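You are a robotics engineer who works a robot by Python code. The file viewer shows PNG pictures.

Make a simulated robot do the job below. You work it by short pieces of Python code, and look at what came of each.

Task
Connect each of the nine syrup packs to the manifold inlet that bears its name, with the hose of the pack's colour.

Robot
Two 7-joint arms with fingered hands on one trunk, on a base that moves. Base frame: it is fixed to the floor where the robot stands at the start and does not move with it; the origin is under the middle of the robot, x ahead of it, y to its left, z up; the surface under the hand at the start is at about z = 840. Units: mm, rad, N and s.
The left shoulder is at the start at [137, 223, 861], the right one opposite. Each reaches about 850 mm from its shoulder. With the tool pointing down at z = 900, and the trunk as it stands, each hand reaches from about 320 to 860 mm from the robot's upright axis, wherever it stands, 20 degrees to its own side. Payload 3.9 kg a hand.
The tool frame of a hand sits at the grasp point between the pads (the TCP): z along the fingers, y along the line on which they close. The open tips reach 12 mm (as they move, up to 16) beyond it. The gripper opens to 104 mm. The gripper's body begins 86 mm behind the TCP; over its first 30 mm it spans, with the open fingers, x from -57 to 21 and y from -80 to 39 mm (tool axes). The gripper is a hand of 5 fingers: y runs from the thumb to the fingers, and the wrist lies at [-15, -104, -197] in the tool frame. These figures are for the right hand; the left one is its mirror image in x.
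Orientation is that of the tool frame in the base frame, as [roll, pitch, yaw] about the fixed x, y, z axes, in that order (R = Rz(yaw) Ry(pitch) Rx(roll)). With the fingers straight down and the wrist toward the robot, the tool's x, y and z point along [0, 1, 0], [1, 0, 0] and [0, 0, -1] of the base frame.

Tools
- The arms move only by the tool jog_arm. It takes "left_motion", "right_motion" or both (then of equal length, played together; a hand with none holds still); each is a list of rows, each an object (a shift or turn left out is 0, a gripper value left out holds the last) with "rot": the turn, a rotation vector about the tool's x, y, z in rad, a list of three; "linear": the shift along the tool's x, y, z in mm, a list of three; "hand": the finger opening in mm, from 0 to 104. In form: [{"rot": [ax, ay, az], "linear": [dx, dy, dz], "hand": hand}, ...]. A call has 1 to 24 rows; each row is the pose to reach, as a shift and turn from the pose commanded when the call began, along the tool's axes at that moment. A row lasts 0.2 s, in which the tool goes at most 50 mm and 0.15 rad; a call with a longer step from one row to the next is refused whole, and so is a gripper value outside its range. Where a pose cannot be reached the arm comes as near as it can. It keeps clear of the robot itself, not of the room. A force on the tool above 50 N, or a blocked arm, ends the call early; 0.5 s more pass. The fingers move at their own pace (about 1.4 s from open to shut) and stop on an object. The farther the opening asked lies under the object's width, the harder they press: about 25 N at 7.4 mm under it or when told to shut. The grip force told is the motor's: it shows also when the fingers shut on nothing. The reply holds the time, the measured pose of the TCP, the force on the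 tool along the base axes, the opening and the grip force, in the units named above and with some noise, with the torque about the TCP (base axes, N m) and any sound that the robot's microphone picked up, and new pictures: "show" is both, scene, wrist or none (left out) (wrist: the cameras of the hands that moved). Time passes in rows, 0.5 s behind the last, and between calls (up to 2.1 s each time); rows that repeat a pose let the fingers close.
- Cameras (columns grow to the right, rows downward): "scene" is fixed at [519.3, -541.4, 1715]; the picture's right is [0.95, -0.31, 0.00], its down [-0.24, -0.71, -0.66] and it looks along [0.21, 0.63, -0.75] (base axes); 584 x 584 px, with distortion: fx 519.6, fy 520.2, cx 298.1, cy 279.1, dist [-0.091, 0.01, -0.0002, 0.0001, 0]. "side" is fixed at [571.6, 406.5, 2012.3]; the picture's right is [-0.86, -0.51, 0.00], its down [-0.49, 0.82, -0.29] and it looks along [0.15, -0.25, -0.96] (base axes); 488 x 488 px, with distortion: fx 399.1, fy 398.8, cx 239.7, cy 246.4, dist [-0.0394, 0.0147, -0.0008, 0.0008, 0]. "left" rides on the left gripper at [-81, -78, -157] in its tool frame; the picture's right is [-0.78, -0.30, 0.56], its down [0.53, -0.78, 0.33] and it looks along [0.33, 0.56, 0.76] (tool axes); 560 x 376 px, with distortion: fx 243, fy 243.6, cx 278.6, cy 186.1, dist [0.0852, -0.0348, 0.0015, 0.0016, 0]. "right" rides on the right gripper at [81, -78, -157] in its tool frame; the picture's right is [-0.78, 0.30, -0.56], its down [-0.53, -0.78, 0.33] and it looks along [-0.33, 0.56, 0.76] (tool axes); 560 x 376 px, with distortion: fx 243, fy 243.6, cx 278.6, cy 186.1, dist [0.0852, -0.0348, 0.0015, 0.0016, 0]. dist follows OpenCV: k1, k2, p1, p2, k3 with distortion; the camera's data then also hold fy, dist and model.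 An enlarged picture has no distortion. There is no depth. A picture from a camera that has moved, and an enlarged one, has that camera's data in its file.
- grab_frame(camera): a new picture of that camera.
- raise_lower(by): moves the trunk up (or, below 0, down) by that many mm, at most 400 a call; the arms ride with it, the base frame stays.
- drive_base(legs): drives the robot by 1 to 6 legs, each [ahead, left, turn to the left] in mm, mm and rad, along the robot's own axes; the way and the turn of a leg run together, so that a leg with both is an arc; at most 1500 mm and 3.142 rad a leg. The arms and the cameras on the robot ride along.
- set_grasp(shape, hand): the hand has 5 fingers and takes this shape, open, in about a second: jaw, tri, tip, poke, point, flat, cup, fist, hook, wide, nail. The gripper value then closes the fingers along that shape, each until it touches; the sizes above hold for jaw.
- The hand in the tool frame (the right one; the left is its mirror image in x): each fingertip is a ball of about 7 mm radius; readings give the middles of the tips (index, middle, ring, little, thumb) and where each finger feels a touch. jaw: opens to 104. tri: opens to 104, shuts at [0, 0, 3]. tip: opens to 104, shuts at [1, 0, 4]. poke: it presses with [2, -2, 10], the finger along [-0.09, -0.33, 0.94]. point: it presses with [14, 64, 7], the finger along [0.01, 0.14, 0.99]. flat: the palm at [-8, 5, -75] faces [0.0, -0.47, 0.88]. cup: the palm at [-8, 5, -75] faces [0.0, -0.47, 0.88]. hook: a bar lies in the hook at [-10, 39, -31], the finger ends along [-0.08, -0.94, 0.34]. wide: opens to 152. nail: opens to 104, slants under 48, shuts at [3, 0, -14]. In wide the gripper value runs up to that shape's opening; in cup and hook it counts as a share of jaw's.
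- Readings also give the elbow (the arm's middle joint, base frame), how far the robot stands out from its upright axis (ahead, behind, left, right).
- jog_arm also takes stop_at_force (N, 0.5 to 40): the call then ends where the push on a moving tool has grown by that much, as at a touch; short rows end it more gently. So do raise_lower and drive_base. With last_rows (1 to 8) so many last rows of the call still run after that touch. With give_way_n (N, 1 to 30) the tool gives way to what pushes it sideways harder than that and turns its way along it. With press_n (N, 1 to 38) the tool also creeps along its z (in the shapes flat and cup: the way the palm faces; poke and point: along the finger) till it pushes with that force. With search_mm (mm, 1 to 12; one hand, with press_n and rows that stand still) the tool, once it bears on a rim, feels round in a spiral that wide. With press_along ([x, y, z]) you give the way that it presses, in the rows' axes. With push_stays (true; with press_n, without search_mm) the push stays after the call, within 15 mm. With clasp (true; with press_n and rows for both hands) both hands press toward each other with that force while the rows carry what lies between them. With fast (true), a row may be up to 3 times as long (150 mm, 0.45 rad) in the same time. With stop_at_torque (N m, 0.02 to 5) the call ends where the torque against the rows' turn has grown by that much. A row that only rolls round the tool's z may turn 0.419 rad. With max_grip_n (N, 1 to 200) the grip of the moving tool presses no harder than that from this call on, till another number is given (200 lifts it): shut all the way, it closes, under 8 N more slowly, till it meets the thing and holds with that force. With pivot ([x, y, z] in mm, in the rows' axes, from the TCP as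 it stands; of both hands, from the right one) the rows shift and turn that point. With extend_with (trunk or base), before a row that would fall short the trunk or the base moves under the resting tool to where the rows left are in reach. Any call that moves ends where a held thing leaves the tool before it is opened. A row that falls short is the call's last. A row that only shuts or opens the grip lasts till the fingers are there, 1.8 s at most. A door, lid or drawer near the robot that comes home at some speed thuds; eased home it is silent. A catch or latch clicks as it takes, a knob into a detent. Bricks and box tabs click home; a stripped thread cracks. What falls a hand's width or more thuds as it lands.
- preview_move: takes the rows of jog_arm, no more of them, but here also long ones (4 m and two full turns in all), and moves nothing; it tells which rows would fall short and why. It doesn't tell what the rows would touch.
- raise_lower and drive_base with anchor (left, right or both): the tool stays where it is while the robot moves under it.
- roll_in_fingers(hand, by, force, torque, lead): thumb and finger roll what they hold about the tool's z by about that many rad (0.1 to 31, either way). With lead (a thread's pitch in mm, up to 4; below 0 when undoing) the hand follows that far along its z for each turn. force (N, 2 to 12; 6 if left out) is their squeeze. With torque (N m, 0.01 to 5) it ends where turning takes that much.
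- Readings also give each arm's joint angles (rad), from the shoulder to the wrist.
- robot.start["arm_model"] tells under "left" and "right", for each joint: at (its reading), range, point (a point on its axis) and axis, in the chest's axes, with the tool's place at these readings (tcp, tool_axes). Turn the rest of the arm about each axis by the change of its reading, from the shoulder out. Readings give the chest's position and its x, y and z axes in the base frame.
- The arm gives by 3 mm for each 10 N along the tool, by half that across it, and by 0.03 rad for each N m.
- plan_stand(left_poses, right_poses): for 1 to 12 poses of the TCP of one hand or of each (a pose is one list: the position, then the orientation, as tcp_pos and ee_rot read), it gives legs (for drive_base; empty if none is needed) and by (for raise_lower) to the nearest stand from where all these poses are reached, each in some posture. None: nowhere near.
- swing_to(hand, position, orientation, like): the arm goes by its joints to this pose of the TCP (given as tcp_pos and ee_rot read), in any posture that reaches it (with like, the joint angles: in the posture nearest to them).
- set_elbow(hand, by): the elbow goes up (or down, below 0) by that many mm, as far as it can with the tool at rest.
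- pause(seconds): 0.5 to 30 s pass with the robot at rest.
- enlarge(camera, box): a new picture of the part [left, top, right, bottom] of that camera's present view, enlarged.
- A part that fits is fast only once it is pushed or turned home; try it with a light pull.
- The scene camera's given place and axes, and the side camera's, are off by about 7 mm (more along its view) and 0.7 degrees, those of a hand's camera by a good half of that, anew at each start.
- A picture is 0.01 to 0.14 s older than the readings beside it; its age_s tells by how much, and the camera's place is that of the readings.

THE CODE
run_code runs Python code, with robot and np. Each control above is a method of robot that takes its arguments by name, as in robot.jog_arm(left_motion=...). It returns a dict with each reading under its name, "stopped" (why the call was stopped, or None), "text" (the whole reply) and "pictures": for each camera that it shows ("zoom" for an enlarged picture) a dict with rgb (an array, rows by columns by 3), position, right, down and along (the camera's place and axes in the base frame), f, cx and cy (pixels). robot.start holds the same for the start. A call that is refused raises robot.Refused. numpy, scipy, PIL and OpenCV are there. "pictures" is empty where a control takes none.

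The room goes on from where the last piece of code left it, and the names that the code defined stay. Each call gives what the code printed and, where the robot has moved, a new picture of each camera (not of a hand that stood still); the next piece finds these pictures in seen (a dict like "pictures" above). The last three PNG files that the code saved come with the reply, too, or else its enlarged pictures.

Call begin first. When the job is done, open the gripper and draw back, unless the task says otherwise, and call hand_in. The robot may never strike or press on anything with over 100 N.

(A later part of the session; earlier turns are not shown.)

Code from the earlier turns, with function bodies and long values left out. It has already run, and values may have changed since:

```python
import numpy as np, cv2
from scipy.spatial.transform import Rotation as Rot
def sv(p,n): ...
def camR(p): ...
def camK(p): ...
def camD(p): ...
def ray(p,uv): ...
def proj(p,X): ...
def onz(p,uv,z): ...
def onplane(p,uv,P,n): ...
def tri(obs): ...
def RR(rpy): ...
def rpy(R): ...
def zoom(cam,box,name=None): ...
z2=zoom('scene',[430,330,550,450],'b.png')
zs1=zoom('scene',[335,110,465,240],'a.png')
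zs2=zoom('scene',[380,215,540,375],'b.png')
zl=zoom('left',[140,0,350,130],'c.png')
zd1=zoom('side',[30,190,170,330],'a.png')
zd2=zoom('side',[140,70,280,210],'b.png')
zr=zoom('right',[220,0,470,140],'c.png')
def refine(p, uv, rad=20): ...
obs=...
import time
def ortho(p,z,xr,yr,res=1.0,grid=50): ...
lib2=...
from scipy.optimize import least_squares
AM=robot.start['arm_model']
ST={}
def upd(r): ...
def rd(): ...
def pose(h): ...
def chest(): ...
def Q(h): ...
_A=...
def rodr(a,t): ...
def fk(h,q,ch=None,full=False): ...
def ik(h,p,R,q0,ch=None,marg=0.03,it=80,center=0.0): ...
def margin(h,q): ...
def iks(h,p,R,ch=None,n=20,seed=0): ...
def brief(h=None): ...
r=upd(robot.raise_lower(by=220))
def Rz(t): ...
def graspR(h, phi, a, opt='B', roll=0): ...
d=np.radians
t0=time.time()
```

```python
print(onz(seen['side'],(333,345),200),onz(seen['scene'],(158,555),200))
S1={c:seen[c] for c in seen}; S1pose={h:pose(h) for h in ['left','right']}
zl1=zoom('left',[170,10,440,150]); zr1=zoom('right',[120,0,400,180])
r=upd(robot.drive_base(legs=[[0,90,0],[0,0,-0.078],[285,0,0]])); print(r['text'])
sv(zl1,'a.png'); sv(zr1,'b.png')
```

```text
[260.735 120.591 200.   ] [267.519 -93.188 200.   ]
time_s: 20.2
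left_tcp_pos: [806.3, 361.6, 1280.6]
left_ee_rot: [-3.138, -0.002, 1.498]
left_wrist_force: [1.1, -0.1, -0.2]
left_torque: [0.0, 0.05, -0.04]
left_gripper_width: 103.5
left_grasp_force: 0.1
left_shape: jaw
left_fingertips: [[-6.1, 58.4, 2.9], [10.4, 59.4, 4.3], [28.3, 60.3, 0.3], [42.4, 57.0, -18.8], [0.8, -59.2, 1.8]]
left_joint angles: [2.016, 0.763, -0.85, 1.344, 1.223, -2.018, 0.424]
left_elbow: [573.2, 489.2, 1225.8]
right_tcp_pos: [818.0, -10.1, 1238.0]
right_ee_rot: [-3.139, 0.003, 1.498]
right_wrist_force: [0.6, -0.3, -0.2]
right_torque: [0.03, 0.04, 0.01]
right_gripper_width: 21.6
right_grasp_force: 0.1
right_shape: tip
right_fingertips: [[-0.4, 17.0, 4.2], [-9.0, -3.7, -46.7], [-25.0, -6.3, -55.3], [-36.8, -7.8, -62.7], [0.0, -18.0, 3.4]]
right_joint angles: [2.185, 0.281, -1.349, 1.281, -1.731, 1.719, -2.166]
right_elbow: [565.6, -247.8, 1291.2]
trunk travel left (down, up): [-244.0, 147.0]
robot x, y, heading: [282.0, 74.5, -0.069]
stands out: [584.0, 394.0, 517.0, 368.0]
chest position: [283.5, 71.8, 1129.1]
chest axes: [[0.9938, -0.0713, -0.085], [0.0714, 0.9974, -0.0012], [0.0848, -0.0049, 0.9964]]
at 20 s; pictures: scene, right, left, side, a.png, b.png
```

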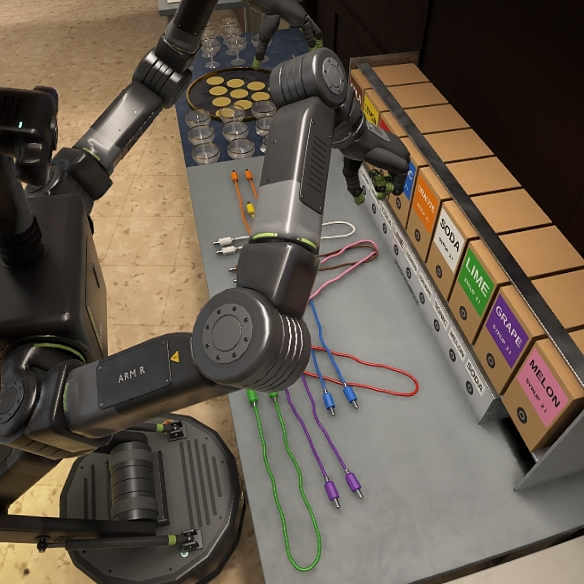

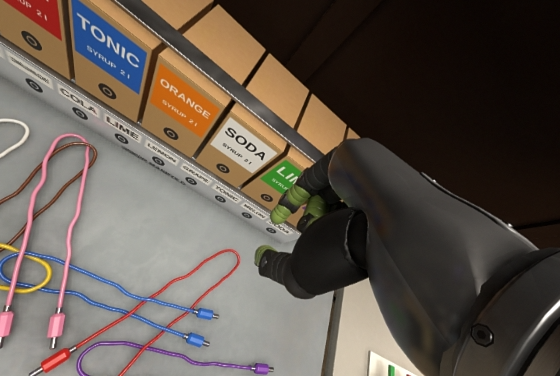

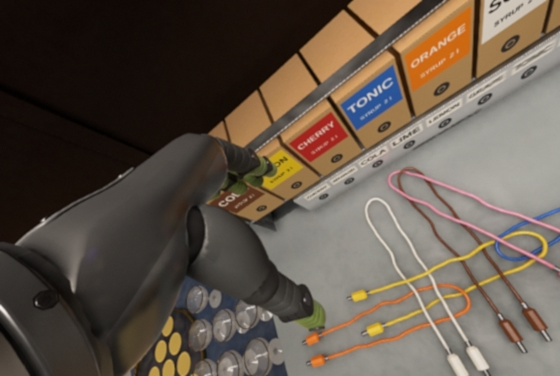

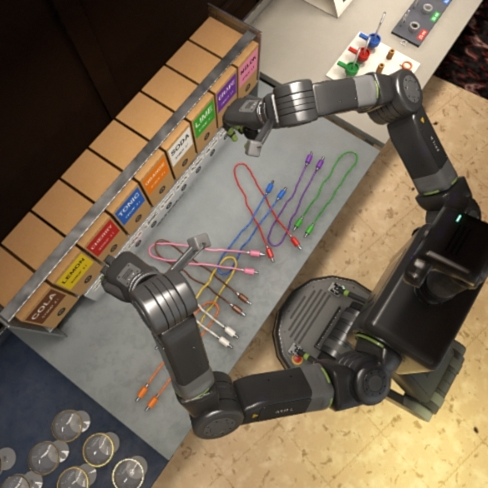

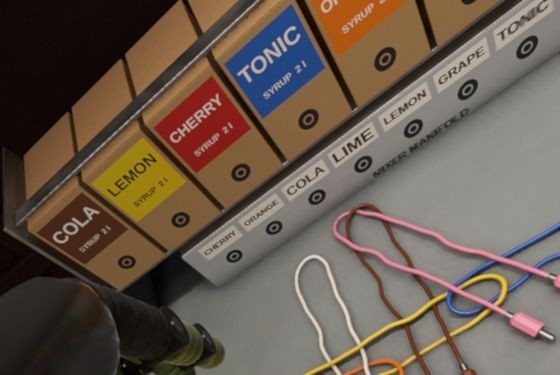

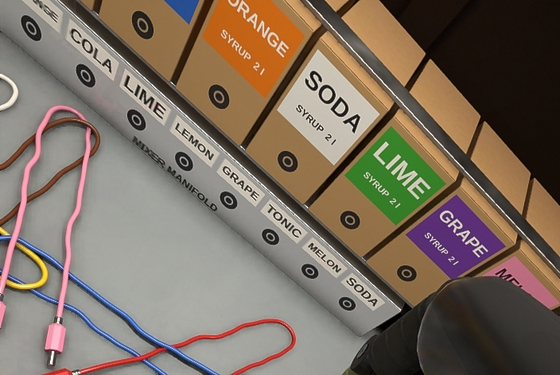

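```python
lib3=r'''
d=np.radians
def Rz(t): return rodr([0,0,1],t)
def graspR(h,phi,a,opt='B',roll=0):
    p=np.array([np.cos(phi),np.sin(phi),0]); up=np.array([0,0,1.])
    s=(-1 if opt=='B' else 1)*(1 if h=='right' else -1)
    z=p*np.sin(a)-up*np.cos(a); x=s*(p*np.cos(a)+up*np.sin(a)); y=np.cross(z,x)
    R=np.stack([x,y,z],1)
    sg=-np.sign(np.cross(p,y)[2])
    return rodr(p,sg*roll)@R
def interp(p0,R0,p1,R1,step=30,rstep=0.11,nmin=1):
    rv=Rot.from_matrix(R0.T@R1).as_rotvec()
    n=int(max(nmin,np.ceil(np.linalg.norm(p1-p0)/step),np.ceil(np.linalg.norm(rv)/rstep)))
    return [(p0+(p1-p0)*i/n,R0@Rot.from_rotvec(rv*i/n).as_matrix()) for i in range(1,n+1)]
def torows(h,path,hand=None):
    p0,R0=pose(h); rows=[]
    for p,R in path:
        r={'linear':[float(x) for x in R0.T@(p-p0)],'rot':[float(x) for x in Rot.from_matrix(R0.T@R).as_rotvec()]}
        if hand is not None: r['hand']=float(hand)
        rows.append(r)
    return rows
def err(h,p,R):
    p0,R0=pose(h); return np.linalg.norm(p-p0),np.linalg.norm(Rot.from_matrix(R0.T@R).as_rotvec())
def run_path(h,path,hand=None,**kw):
    for i in range(0,len(path),24):
        seg=path[i:i+24]
        r=upd(robot.jog_arm(**{h+'_motion':torows(h,seg,hand)},**kw))
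        if r['stopped']:
            print('STOP',r['stopped']); return r
    return r
def move(h,p=None,R=None,hand=None,step=30,rstep=0.11,fix=0,**kw):
    p0,R0=pose(h); p=p0 if p is None else np.array(p,float); R=R0 if R is None else R
    r=run_path(h,interp(p0,R0,p,R,step,rstep),hand,**kw)
    if r['stopped']: return r
    for i in range(fix):
        e=err(h,p,R)
        if (e[0]<0.5 and e[1]<0.005) or e[0]>8 or e[1]>0.08: break
        r=run_path(h,[(p,R)],hand,**kw)
    e=err(h,p,R)
    if (e[0]>4 or e[1]>0.04) and 'press_n' not in kw: print('SHORT',h,np.round(e,3))
    return r
def prev(h,path):
    r=robot.preview_move(**{h+'_motion':torows(h,path)}); return r['text']
def grip(h,w,n=1,**kw):
    return upd(robot.jog_arm(**{h+'_motion':[{'hand':float(w)}]*n},**kw))
def swing(h,p,R,like=None):
    kw={} if like is None else {'like':[float(x) for x in like]}
    return upd(robot.swing_to(hand=h,position=[float(x) for x in p],orientation=[float(x) for x in rpy(R)],**kw))
def zoom(cam,box,name=None):
    p=robot.enlarge(camera=cam,box=[int(round(b)) for b in box])['pictures']['zoom']; p['cam']=cam
    if name: sv(p,name)
    return p
def frame(cam):
    p=robot.grab_frame(camera=cam)['pictures'][cam]; p['cam']=cam; return p
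'''
open('lib3.py','w').write(lib3); exec(lib3)
TH=-0.078
for h,Y in [('right',-100),('left',300)]:
    p=np.array([850,Y,1050.]); R=graspR(h,TH,d(50))
    print(h,prev(h,[(p,R)]))
    print(ik(h,p,R,Q(h),center=0.5))
    for q in iks(h,p,R,n=12): print(q,margin(h,q).min(),fk(h,q,full=True)[2][3])
```

```text
right right hand would fall short: row 1 (row 1: joint 3, 7 at its end (1 is at the shoulder); short by 16.0 mm and 0.157 rad; another posture of the arm reaches the last pose; with extend_with the robot looks for a place from which the rows are in reach)
right fingertips at the last pose, as now bent (base frame): [[853.0, -83.0, 1047.0], [818.0, -102.0, 1087.0], [822.0, -105.0, 1104.0], [825.0, -107.0, 1118.0], [850.0, -118.0, 1048.0]]
(array([ 2.492,  0.647, -2.536,  1.916, -2.279,  0.048, -2.972]), np.float64(0.03848680046715087))
[ 1.181  0.714 -0.716  1.883 -1.957  1.146  2.2  ] 0.6303132130681779 [ 524.076 -375.088 1022.779]
[ 1.707  0.913 -1.44   1.883 -1.757  0.723  2.353] 0.630226566433107 [ 501.534 -416.08  1139.938]
[ 1.059  0.574 -0.504  1.883  1.092 -1.312 -1.023] 0.6302101635015096 [ 533.562 -340.911  983.385]
[ 1.303  0.799 -0.899  1.883  1.247 -1.021 -0.89 ] 0.6301730966942931 [ 517.02  -393.957 1055.304]
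[-0.631  2.504  0.592  1.883 -0.809  0.058  1.856] 0.06144915233822745 [ 479.281 -353.388 1318.862]
[-0.606  2.536  0.547  1.883 -0.004  0.041  1.077] 0.029999999999999805 [ 478.72  -345.375 1327.267]
left every row is in reach
left fingertips at the last pose, as now bent (base frame): [[842.0, 241.0, 1046.0], [854.0, 239.0, 1058.0], [862.0, 237.0, 1074.0], [857.0, 241.0, 1098.0], [855.0, 357.0, 1051.0]]
(array([ 1.146,  1.158, -0.727,  1.872,  1.664, -0.965, -1.295]), np.float64(3.2196155596840825e-07))
[ 1.771  1.267 -1.513  1.871 -1.258  0.711  1.776] 0.6419220784294624 [ 473.003  588.216 1140.514]
[ 1.018  1.081 -0.534  1.871 -1.549  1.067  1.852] 0.6418952684997294 [ 497.03   564.012 1042.604]
[ 0.998  1.064 -0.501  1.872  1.579 -1.088 -1.288] 0.6413164172893504 [ 498.687  561.441 1037.558]
[-0.512  2.068  0.519  1.872 -0.583  0.385  1.309] 0.49740208432803845 [ 461.966  565.441 1252.656]
[-0.424  2.165  0.356  1.872 -0.225  0.339  1.009] 0.40036523633259957 [ 462.272  549.702 1282.017]
[-0.349  2.356  0.137  1.871 -2.649 -0.369 -2.746] 0.2095292464590659 [ 466.923  511.516 1329.543]
at 20 s; pictures: scene, side
```

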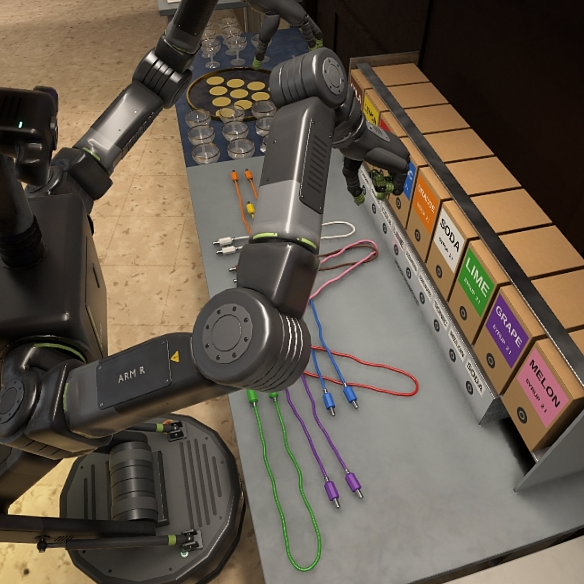

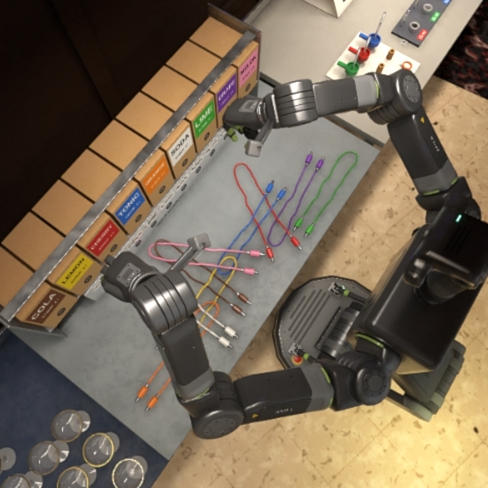

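```python
move('right',[700,-120,1240]); move('left',[720,380,1270])
upd(robot.set_grasp(shape='tip',hand='left')); grip('left',21)
p=np.array([720,-150,1150.]); R=graspR('right',TH,d(50))
q,e=ik('right',p,R,[1.3,0.8,-0.9,1.9,1.25,-1.0,-0.9],center=0.3); print(q,e)
try:
    swing('right',p,R,q)
except robot.Refused as ex: print(ex)
move('left',[780,330,1120],graspR('left',TH,d(50)))
brief()
```

```text
[ 1.5    1.12  -0.787  2.174  1.586 -1.156 -0.771] 1.8426422002273618e-07
left p [777.9, 333.3, 1119.7] rot [3.141, -0.87, -0.081] F [0.5, 0.9, 0.4] w 23.6 g 0.1 q [1.55, 1.422, -1.007, 1.997, 1.941, -0.981, -1.293] elb [423.0, 606.6, 1128.3]
right p [720.0, -149.9, 1150.2] rot [3.141, 0.871, 3.06] F [0.1, 1.1, 1.9] w 21.6 g 0.1 q [1.604, 1.155, -0.892, 2.18, 1.618, -1.112, -0.759] elb [428.9, -457.9, 1130.6]
at 36 s; pictures: scene, right, left, side
```

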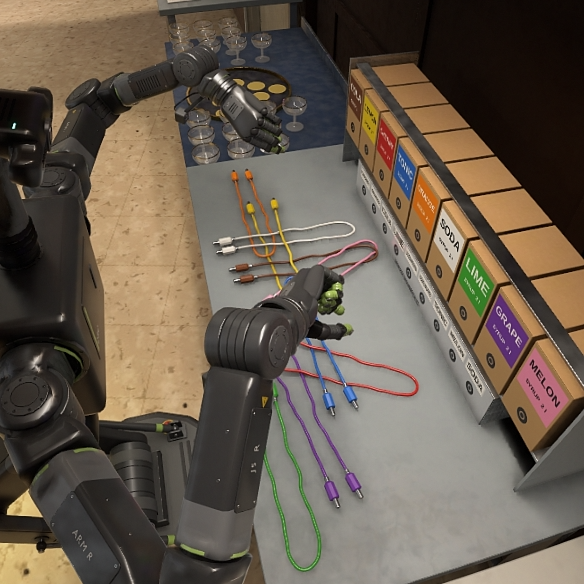

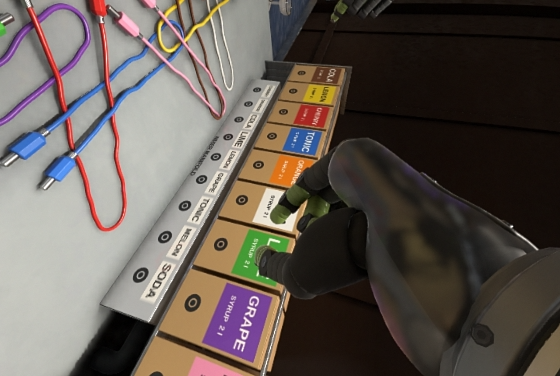

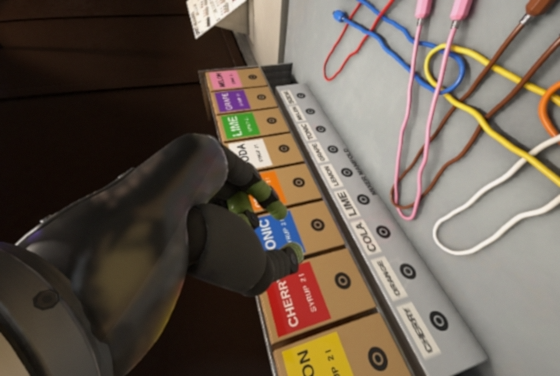

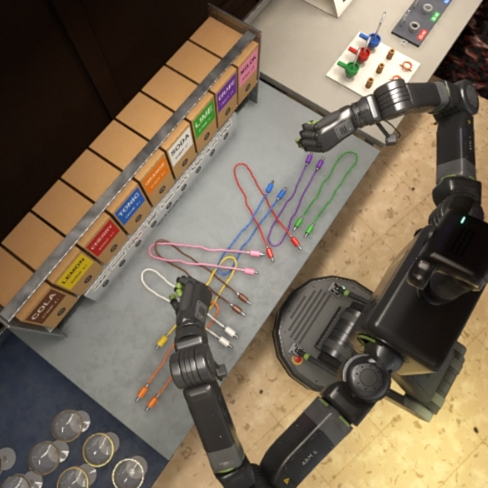

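```python
lib4=r'''
def warp(p,P):
    sh=P.shape[:-1]; Xc=(P.reshape(-1,3)-p['position'])@camR(p).T
    x=Xc[:,0]/Xc[:,2]; y=Xc[:,1]/Xc[:,2]; k=camD(p); r2=x*x+y*y
    f=1+k[0]*r2+k[1]*r2*r2
    xd=x*f+2*k[2]*x*y+k[3]*(r2+2*x*x); yd=y*f+k[2]*(r2+2*y*y)+2*k[3]*x*y
    u=(xd*p['f']+p['cx']); v=(yd*p.get('fy',p['f'])+p['cy'])
    bad=(Xc[:,2]<=0)|(r2>2.6); u[bad]=-10
    return np.ascontiguousarray(cv2.remap(p['rgb'],u.reshape(sh).astype(np.float32),v.reshape(sh).astype(np.float32),cv2.INTER_LINEAR))
def rectify(p,C,e1,e2,half,res):
    n=int(round(half/res)); s=np.arange(-n,n+1)*res
    return warp(p,np.array(C,float)+s[None,:,None]*np.array(e1,float)+s[:,None,None]*np.array(e2,float))
SIZE={'left':(560,376),'right':(560,376),'scene':(584,584),'side':(488,488)}
def zoom_at(cam,fr,X,halfmm,name=None):
    uv=proj(fr,X); dist=(np.array(X)-fr['position'])@fr['along']
    W,H=SIZE[cam]
    if dist<30 or not(4<uv[0]<W-4 and 4<uv[1]<H-4): return None
    r=np.linalg.norm(np.array(X)-fr['position'])
    hh=max(halfmm*fr['f']/dist*r/dist,12); hw=hh*W/H
    b=[max(0,uv[0]-hw),max(0,uv[1]-hh),min(W,uv[0]+hw),min(H,uv[1]+hh)]
    return zoom(cam,b,name)
def tile(ims,nc=6):
    h=max(i.shape[0] for i in ims); w=max(i.shape[1] for i in ims); nr=(len(ims)+nc-1)//nc
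    o=np.zeros((nr*h,min(nc,len(ims))*w,3),np.uint8)
    for k,i in enumerate(ims): o[k//nc*h:k//nc*h+i.shape[0],k%nc*w:k%nc*w+i.shape[1]]=i
    return o
'''
open('lib4.py','w').write(lib4); exec(lib4)
SK={k:tri([(p,uv) for p,uv,c in o])[0] for k,o in obs.items()}
for k in SK: SK[k][2]=993 if k[0]=='P' else 880
N=np.array([np.cos(TH),np.sin(TH),0]); T=np.array([-np.sin(TH),np.cos(TH),0]); UP=np.array([0,0,1.])
move('right',[860,-130,1010]); move('left',[880,300,1010])
ims=[];t0=time.time()
for cam in ['right','left']:
    fr=frame(cam)
    for k in SK:
        z=zoom_at(cam,fr,SK[k],30)
        if z is None: continue
        im=rectify(z,SK[k],-T,-UP,25,0.3); cv2.putText(im,cam[0]+k,(2,12),0,0.4,(255,255,0),1); ims.append(im)
print(time.time()-t0); sv(tile(ims),'a.png')
```

```text
19.893608570098877
at 40 s; pictures: scene, right, left, side, a.png
```

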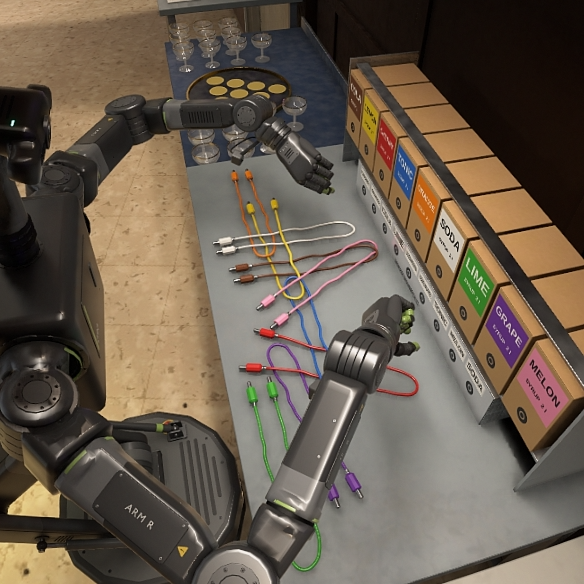

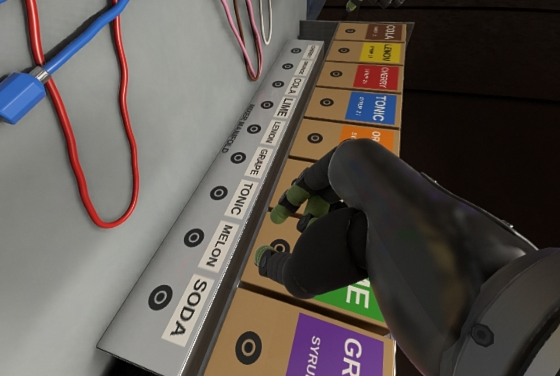

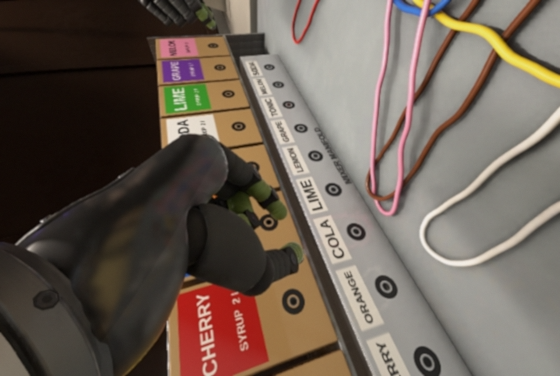

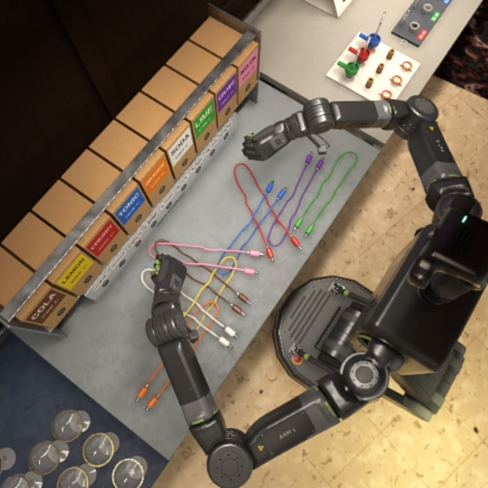

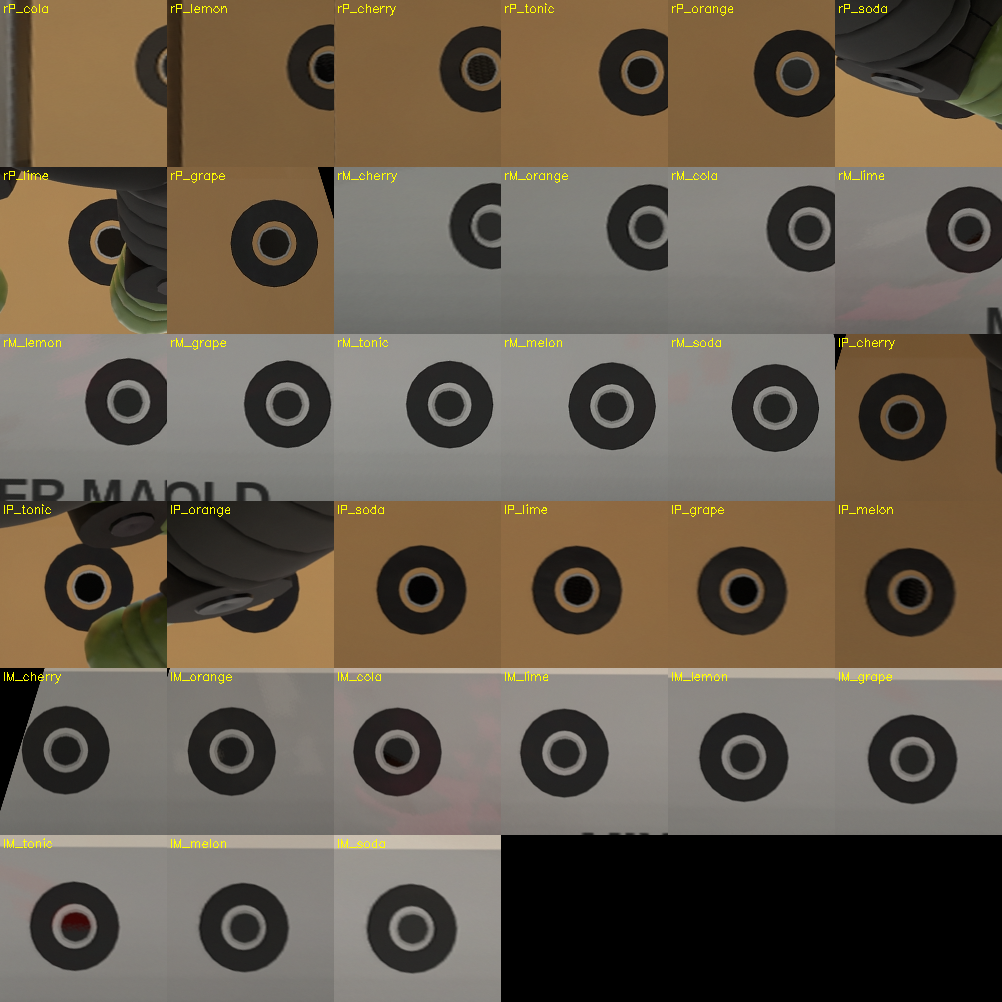

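```python
lib5=r'''
def ringT(res):
    n=int(16/res); s=np.arange(-n,n+1)*res; r=np.hypot(s[None],s[:,None])
    f=lambda x: np.clip(x/res+0.5,0,1)
    return (f(r-13)+f(6.5-r)*f(r-4.4)).astype(np.float32)
def find_ring(z,C,half=40,res=0.3):
    im=rectify(z,C,-T,-UP,half,res); g=im.astype(np.float32).max(2); t=ringT(res)
    m=cv2.matchTemplate(g,t,cv2.TM_CCOEFF_NORMED); m[~np.isfinite(m)]=0
    j,i=np.unravel_index(m.argmax(),m.shape); sc=m[j,i]
    if not(0<i<m.shape[1]-1 and 0<j<m.shape[0]-1): return None,0,im
    di=0.5*(m[j,i-1]-m[j,i+1])/(m[j,i-1]-2*sc+m[j,i+1]); dj=0.5*(m[j-1,i]-m[j+1,i])/(m[j-1,i]-2*sc+m[j+1,i])
    n=(g.shape[0]-1)/2; k=(t.shape[0]-1)/2
    X=C-T*(i+di+k-n)*res-UP*(j+dj+k-n)*res
    return X,sc,im
'''
open('lib5.py','w').write(lib5); exec(lib5)
OB=[]; VIEW=[0]
def gather(cam,maxd=650,half=42):
    fr=frame(cam); n=0; VIEW[0]+=1
    for k in SK:
        if cam in('left','right') and np.linalg.norm(SK[k]-fr['position'])>maxd: continue
        z=zoom_at(cam,fr,SK[k],half)
        if z is None: continue
        X,sc,im=find_ring(z,SK[k],half)
        if sc>0.85:
            dc=camR(z)@(X-z['position']); OB.append(dict(cam=cam,k=k,pos=np.array(z['position']),R=camR(z),d=dc/np.linalg.norm(dc),sc=sc,view=VIEW[0])); n+=1
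    print(cam,n,end='; ')
gather('right'); gather('left')
move('right',[860,-260,1040],graspR('right',TH+0.2,d(55))); gather('right')
move('left',[890,470,1040],graspR('left',TH-0.2,d(55))); gather('left')
move('right',[900,20,1000],graspR('right',TH+0.5,d(35))); gather('right')
move('left',[900,330,1100],graspR('left',TH-0.6,d(30),roll=0.3)); gather('left')
move('right',[820,-150,1080],graspR('right',TH+0.5,d(30),roll=0.5)); gather('right')
move('left',[900,180,1000],graspR('left',TH,d(50),roll=0.2)); gather('left')
brief(); sv(np.zeros((8,8,3),np.uint8),'a.png')
```

```text
right 12; left 11; right 10; left 10; right 4; left 5; right 4; SHORT left [5.974 0.003]
left 11; left p [905.1, 177.8, 1002.2] rot [-2.832, -0.848, -0.314] F [-0.7, -0.3, -1.1] w 23.6 g 0.0 q [1.543, 0.819, -1.309, 1.738, 1.299, -0.89, -1.0] elb [584.6, 498.1, 1102.5]
right p [819.8, -149.5, 1079.8] rot [-2.579, 0.457, -2.442] F [0.7, -0.5, 0.0] w 21.6 g 0.0 q [1.77, 0.733, -1.223, 1.587, 1.703, -1.531, -1.466] elb [540.2, -377.6, 1160.0]
at 52 s; pictures: scene, right, left, side, a.png
```

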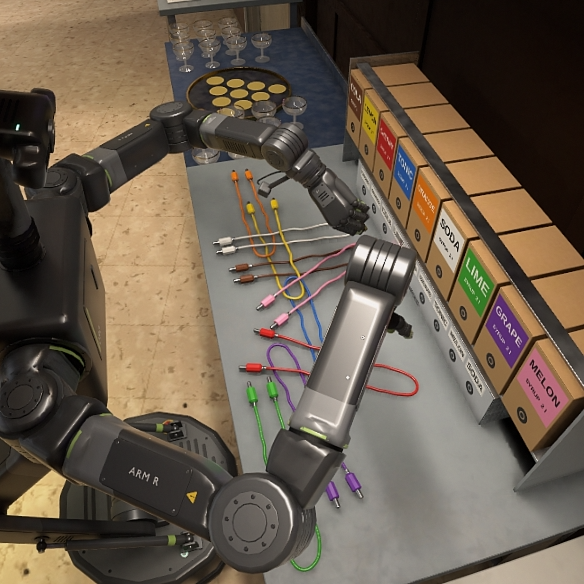

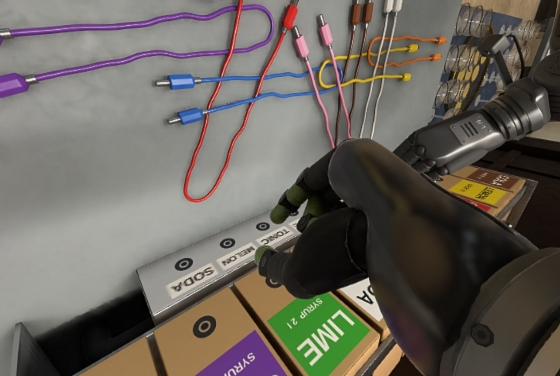

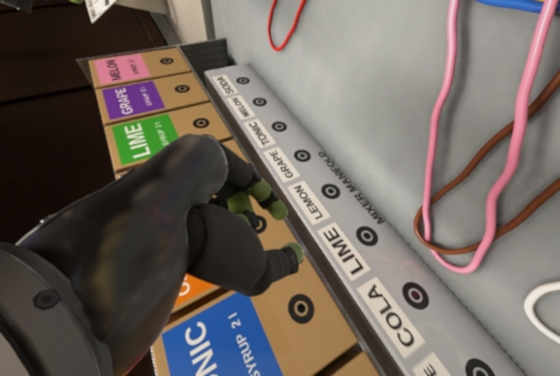

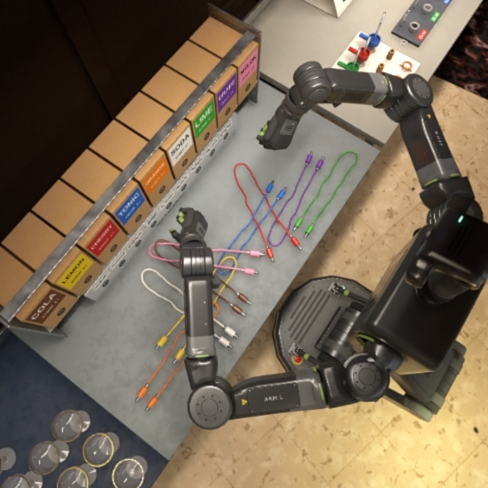

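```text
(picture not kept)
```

```python
def addz(z,cam,half=42):
    VIEW[0]+=1;n=0
    for k in SK:
        uv=proj(z,SK[k]); H,W=z['rgb'].shape[:2]
        if not(0<uv[0]<W and 0<uv[1]<H): continue
        X,sc,im=find_ring(z,SK[k],half)
        if sc>0.8:
            dc=camR(z)@(X-z['position']); OB.append(dict(cam=cam,k=k,pos=np.array(z['position']),R=camR(z),d=dc/np.linalg.norm(dc),sc=sc,view=VIEW[0])); n+=1
    print(cam,n,end='; ')
for z,c in [(zs1,'scene'),(zs2,'scene'),(z2,'scene'),(zd1,'side'),(zd2,'side'),(zl,'left'),(zr,'right'),(zl1,'left'),(zr1,'right')]: addz(z,c)
CAMS=['left','right','scene','side']; KS=list(SK)
def BA(OB,pn=0.4,rn=0.0015,extra=None):
    views=sorted({o['view'] for o in OB if o['cam'] in('left','right')})
    x0=np.r_[np.zeros(24),np.concatenate([SK[k] for k in KS]),np.zeros(6*len(views))]
    nb=24+3*len(KS)
    def res(x,raw=False):
        out=[]
        for o in OB:
            c=x[6*CAMS.index(o['cam']):][:6].copy(); X=x[24+3*KS.index(o['k']):][:3]
            if o['view'] in views: c+=x[nb+6*views.index(o['view']):][:6]
            v=o['R']@(X-o['pos'])-c[:3]; v=v+np.cross(c[3:],v)+0.5*np.cross(c[3:],np.cross(c[3:],v))
            L=np.linalg.norm(v); e=(v/L-o['d'])
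            out.append(e*L if raw else e/0.0005)
        if raw: return np.array(out)
        pr=[x[6*i:6*i+3]/(4 if i<2 else 8) for i in range(4)]+[x[6*i+3:6*i+6]/(0.007 if i<2 else 0.012) for i in range(4)]
        vv=x[nb:].reshape(-1,6)/np.array([pn]*3+[rn]*3)
        return np.r_[np.concatenate(out),np.concatenate(pr),vv.ravel()]
    s=least_squares(res,x0,loss='soft_l1',x_scale='jac'); x=s.x
    cov=np.linalg.inv(s.jac.T@s.jac); sd=np.sqrt(np.diag(cov))
    for i,c in enumerate(CAMS): print(c,x[6*i:6*i+3],x[6*i+3:6*i+6]*1000,'sd',sd[6*i:6*i+3])
    print('rms mm',np.sqrt((res(x,True)**2).sum(1).mean()))
    print(np.c_[views,x[nb:].reshape(-1,6)*[1,1,1,1000,1000,1000]])
    return {c:x[6*i:6*i+6] for i,c in enumerate(CAMS)},{k:x[24+3*i:27+3*i] for i,k in enumerate(KS)}
CAL,SK2=BA(OB)
for k in KS: print(k,SK2[k],round(SK2[k]@N,1),round(SK2[k]@T,1))
```

```text
scene 7; scene 10; scene 4; side 8; side 9; left 7; right 8; left 12; right 13; left [0.017 2.324 4.249] [ 3.987  5.616 -0.882] sd [0.906 0.809 0.749]
right [1.599 0.146 3.361] [-5.854  1.244  2.149] sd [0.78  0.725 0.838]
scene [  0.685  -2.221 -12.429] [-4.117 -8.51  -5.198] sd [2.668 2.346 2.117]
side [ 0.358 -5.009 -6.091] [-0.459  1.165  1.47 ] sd [3.199 3.221 1.927]
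rms mm 0.0959489493486819
[[ 1.     0.106 -0.135  0.214 -0.007  0.004  0.577]
 [ 2.    -0.251  0.073 -0.211 -0.401  1.761  0.037]
 [ 3.    -0.041  0.176 -0.337 -0.128 -0.285  0.101]
 [ 4.     0.442 -0.023  0.356  0.978 -1.474  0.113]
 [ 5.    -0.245 -0.116  0.216 -0.653  0.619 -0.17 ]
 [ 6.    -0.504 -0.193 -0.121 -1.616  0.702 -0.799]
 [ 7.     0.006 -0.039  0.011 -0.317 -0.125 -0.004]
 [ 8.     0.181  0.395 -0.124  1.469 -0.181  0.416]
 [14.    -0.089  0.055  0.038  0.698  0.86   0.079]
 [15.     0.124 -0.071  0.13  -0.074 -0.42  -0.908]
 [16.     0.163 -0.215  0.158 -1.043 -1.59   0.037]
 [17.     0.039  0.215 -0.282  1.146  0.294  0.42 ]]
P_cola [1036.87   526.041  994.578] 992.7 605.2
P_lemon [1028.506  421.328  994.72 ] 992.5 500.2
P_cherry [1020.524  316.729  994.264] 992.7 395.3
P_tonic [1012.197  211.98   994.429] 992.6 290.2
P_orange [1003.934  107.37   994.362] 992.5 185.3
P_soda [995.737   2.839 994.381] 992.5 80.4
P_lime [ 987.364 -101.662  994.342] 992.3 -24.4
P_grape [ 979.055 -206.093  994.349] 992.1 -129.2
P_melon [ 970.762 -310.565  994.367] 992.0 -234.0
M_cherry [1027.515  406.298  879.58 ] 992.7 485.1
M_orange [1021.651  331.609  879.523] 992.7 410.2
M_cola [1015.8    256.907  879.511] 992.7 335.3
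M_lime [1009.935  182.19   879.463] 992.7 260.3
M_lemon [1003.995  107.498  879.447] 992.6 185.4
M_grape [998.139  32.84  879.459] 992.5 110.5
M_tonic [992.19  -41.796 879.473] 992.4 35.6
M_melon [ 986.306 -116.413  879.481] 992.4 -39.2
M_soda [ 980.405 -191.083  879.465] 992.3 -114.1
at 52 s; pictures: none, as the robot has not moved
```

```python
TH=-0.0789
N=np.array([np.cos(TH),np.sin(TH),0]); T=np.array([-np.sin(TH),np.cos(TH),0])
SK=SK2
import pickle; pickle.dump((CAL,SK),open('cal.pkl','wb'))
lib6=r'''
def calib(p,cam):
    p=dict(p); c=CAL[cam]; R=Rot.from_matrix(camR(p)).as_matrix(); p['position']=np.array(p['position'])+R.T@c[:3]
    R2=Rot.from_rotvec(c[3:]).as_matrix()@R; p['right'],p['down'],p['along']=R2; p['cam']=cam; return p
def zoom(cam,box,name=None):
    p=calib(robot.enlarge(camera=cam,box=[int(round(b)) for b in box])['pictures']['zoom'],cam)
    if name: sv(p,name)
    return p
def frame(cam): return calib(robot.grab_frame(camera=cam)['pictures'][cam],cam)
def nopic(): sv(np.zeros((8,8,3),np.uint8),'a.png')
'''
open('lib6.py','w').write(lib6); exec(lib6)
move('left',[780,420,1100],graspR('left',TH,d(50)))
fr=frame('right'); X=np.array([765,-120,848.])
za=zoom_at('right',fr,X,45,'a.png')
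move('right',[850,-230,960],graspR('right',TH+0.3,d(45)))
fr=frame('right')
zb=zoom_at('right',fr,X,45,'b.png')
fs=frame('side'); zc=zoom_at('side',fs,X,60,'c.png')
brief()
```

```text
SHORT left [5.843 0.009]
left p [776.3, 420.5, 1095.3] rot [3.136, -0.88, -0.075] F [-0.8, -1.1, 0.4] w 23.6 g 0.1 q [1.452, 1.593, -1.035, 1.855, 2.196, -0.981, -1.688] elb [368.4, 614.4, 1135.3]
right p [850.8, -230.9, 963.7] rot [-3.141, 0.782, -2.92] F [0.1, 0.4, 0.1] w 21.6 g 0.1 q [1.264, 1.016, -1.038, 1.478, 2.037, -1.035, -1.885] elb [458.8, -436.4, 1065.2]
at 56 s; pictures: scene, right, left, side, a.png, b.png, c.png
```

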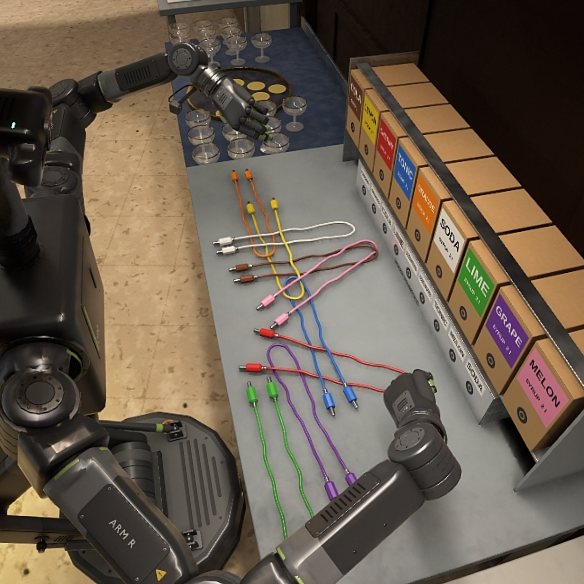

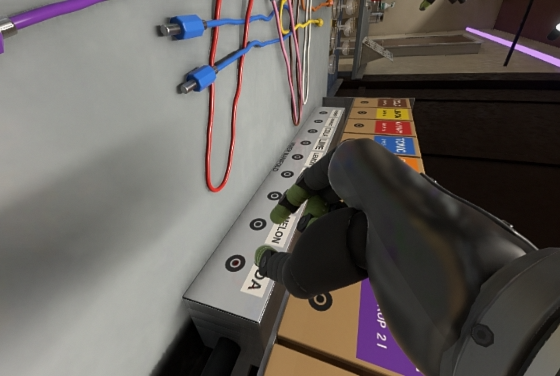

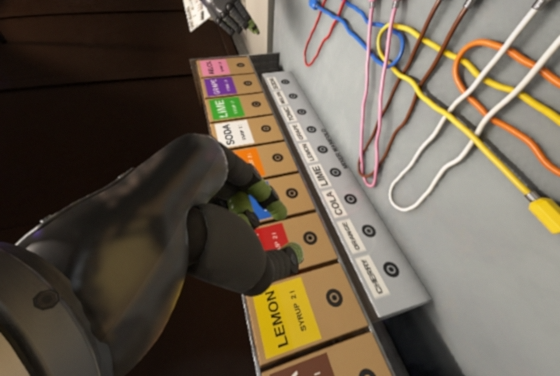

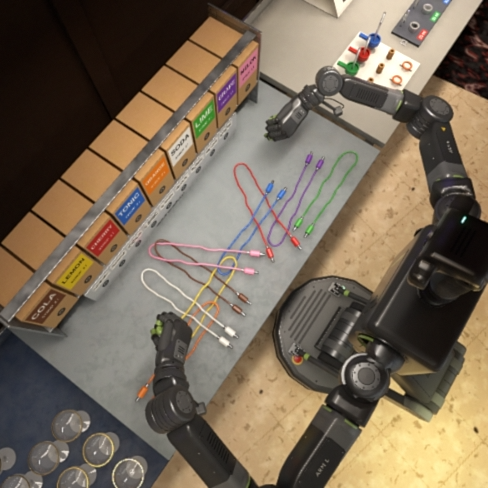

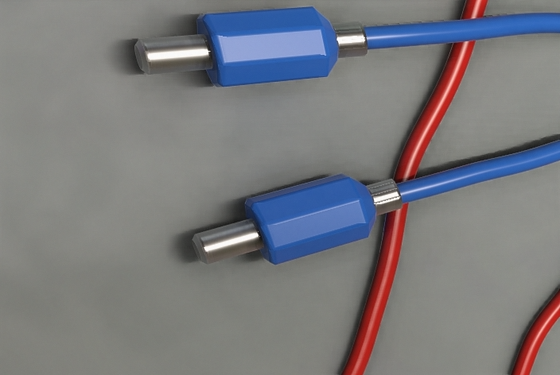

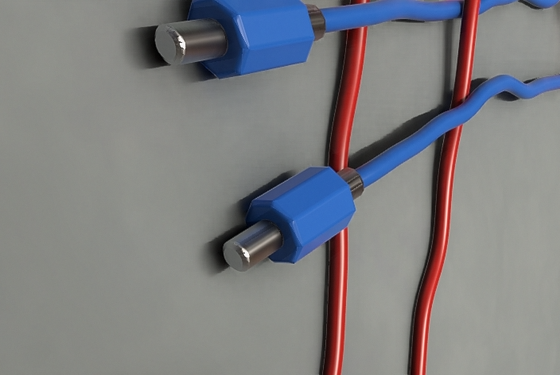

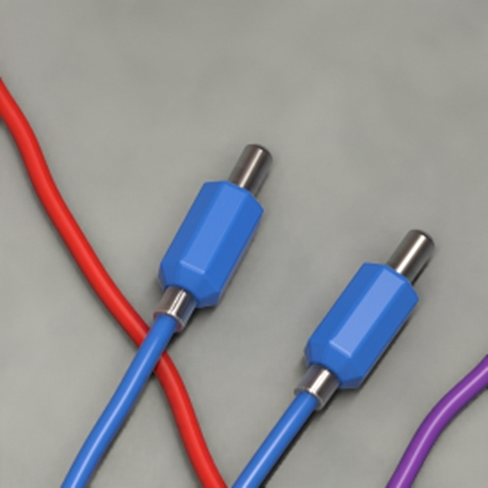

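```python
A_,r=tri([(za,(199,247)),(zb,(235,258)),(zc,(259,150))]); print(A_,r)
B_,r=tri([(za,(399,194)),(zb,(358,181)),(zc,(167,320))]); print(B_,r, np.linalg.norm(A_-B_))
ax=(A_-B_)/np.linalg.norm(A_-B_); C=(A_+B_)/2
ims=[]
for z in (za,zb,zc):
    v=C-z['position']; e2=np.cross(v,ax); e2/=np.linalg.norm(e2)
    s=np.arange(-350,351)*0.1; t=np.arange(-150,151)*0.1
    im=warp(z,C+s[None,:,None]*ax+t[:,None,None]*e2)
    for i in range(0,701,50):
        for j in range(0,301,50): cv2.drawMarker(im,(i,j),(255,255,0),0,5,1)
    ims.append(im)
sv(np.vstack(ims),'a.png')
```

```text
[ 775.312 -144.213  847.487] [0.817 1.072 0.962]
[771.522 -89.775 853.107] [0.629 0.717 1.206] 54.858238263408175
at 56 s; pictures: a.png
```

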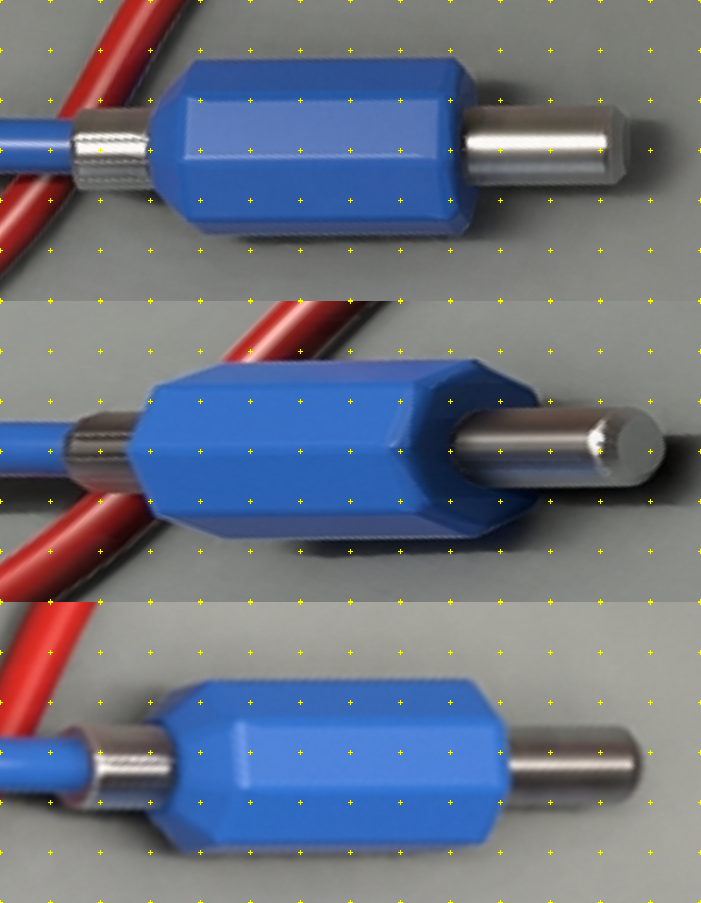

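```python
CAMP={'left':np.array([-81,-78,-157.]),'right':np.array([81,-78,-157.])}
Rr=graspR('right',TH,d(50)); pr=np.array([780,-120,1000.])
move('right',pr,Rr,fix=1)
grip('right',17,2)
Rl=graspR('left',TH-0.6,d(45)); cam=pr+T*400+N*10+UP*20
pl=cam-Rl@CAMP['left']; print(pl, prev('left',[(pl,Rl)]))
move('left',pl,Rl)
fl=frame('left'); pr,Rr=pose('right')
z=zoom_at('left',fl,pr+UP*30-N*40,130)
def rectgrid(z,C,e1,e2,half,res,g=10):
    im=rectify(z,C,e1,e2,half,res); n=int(round(half/res))
    for i in np.arange(-(half//g)*g,half+1,g):
        for j in np.arange(-(half//g)*g,half+1,g):
            cv2.drawMarker(im,(int(round(n+i/res)),int(round(n+j/res))),(255,0,0) if i==0 and j==0 else (255,255,0),0,9 if i==0 and j==0 else 3,1)
    return im
sv(rectgrid(z,pr+T*20,-N,-UP,110,0.3),'a.png'); brief(); print(ST['right_fingertips'])
```

```text
[903.492 111.586 966.26 ] every row is in reach
left fingertips at the last pose, as now bent (base frame): [[895.0, 101.0, 964.0], [886.0, 135.0, 1007.0], [892.0, 134.0, 1024.0], [896.0, 132.0, 1037.0], [918.0, 129.0, 966.0]]
left p [903.1, 115.3, 964.9] rot [3.139, -0.786, -0.67] F [-0.1, 0.3, 0.3] w 23.6 g 0.0 q [1.443, 0.616, -1.222, 1.244, 2.098, -1.096, -2.002] elb [617.9, 442.5, 1073.8]
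right p [780.9, -122.2, 999.9] rot [3.137, 0.872, 3.059] F [0.6, -0.1, -0.9] w 14.8 g 0.0 q [1.351, 1.086, -1.166, 2.149, 1.206, -0.77, -0.73] elb [444.6, -445.6, 1080.5]
[[0.0, 14.7, 4.5], [-8.1, -4.0, -45.8], [-25.0, -6.3, -55.3], [-36.8, -7.8, -62.7], [0.1, -16.5, 2.5]]
at 64 s; pictures: scene, right, left, side, a.png
```

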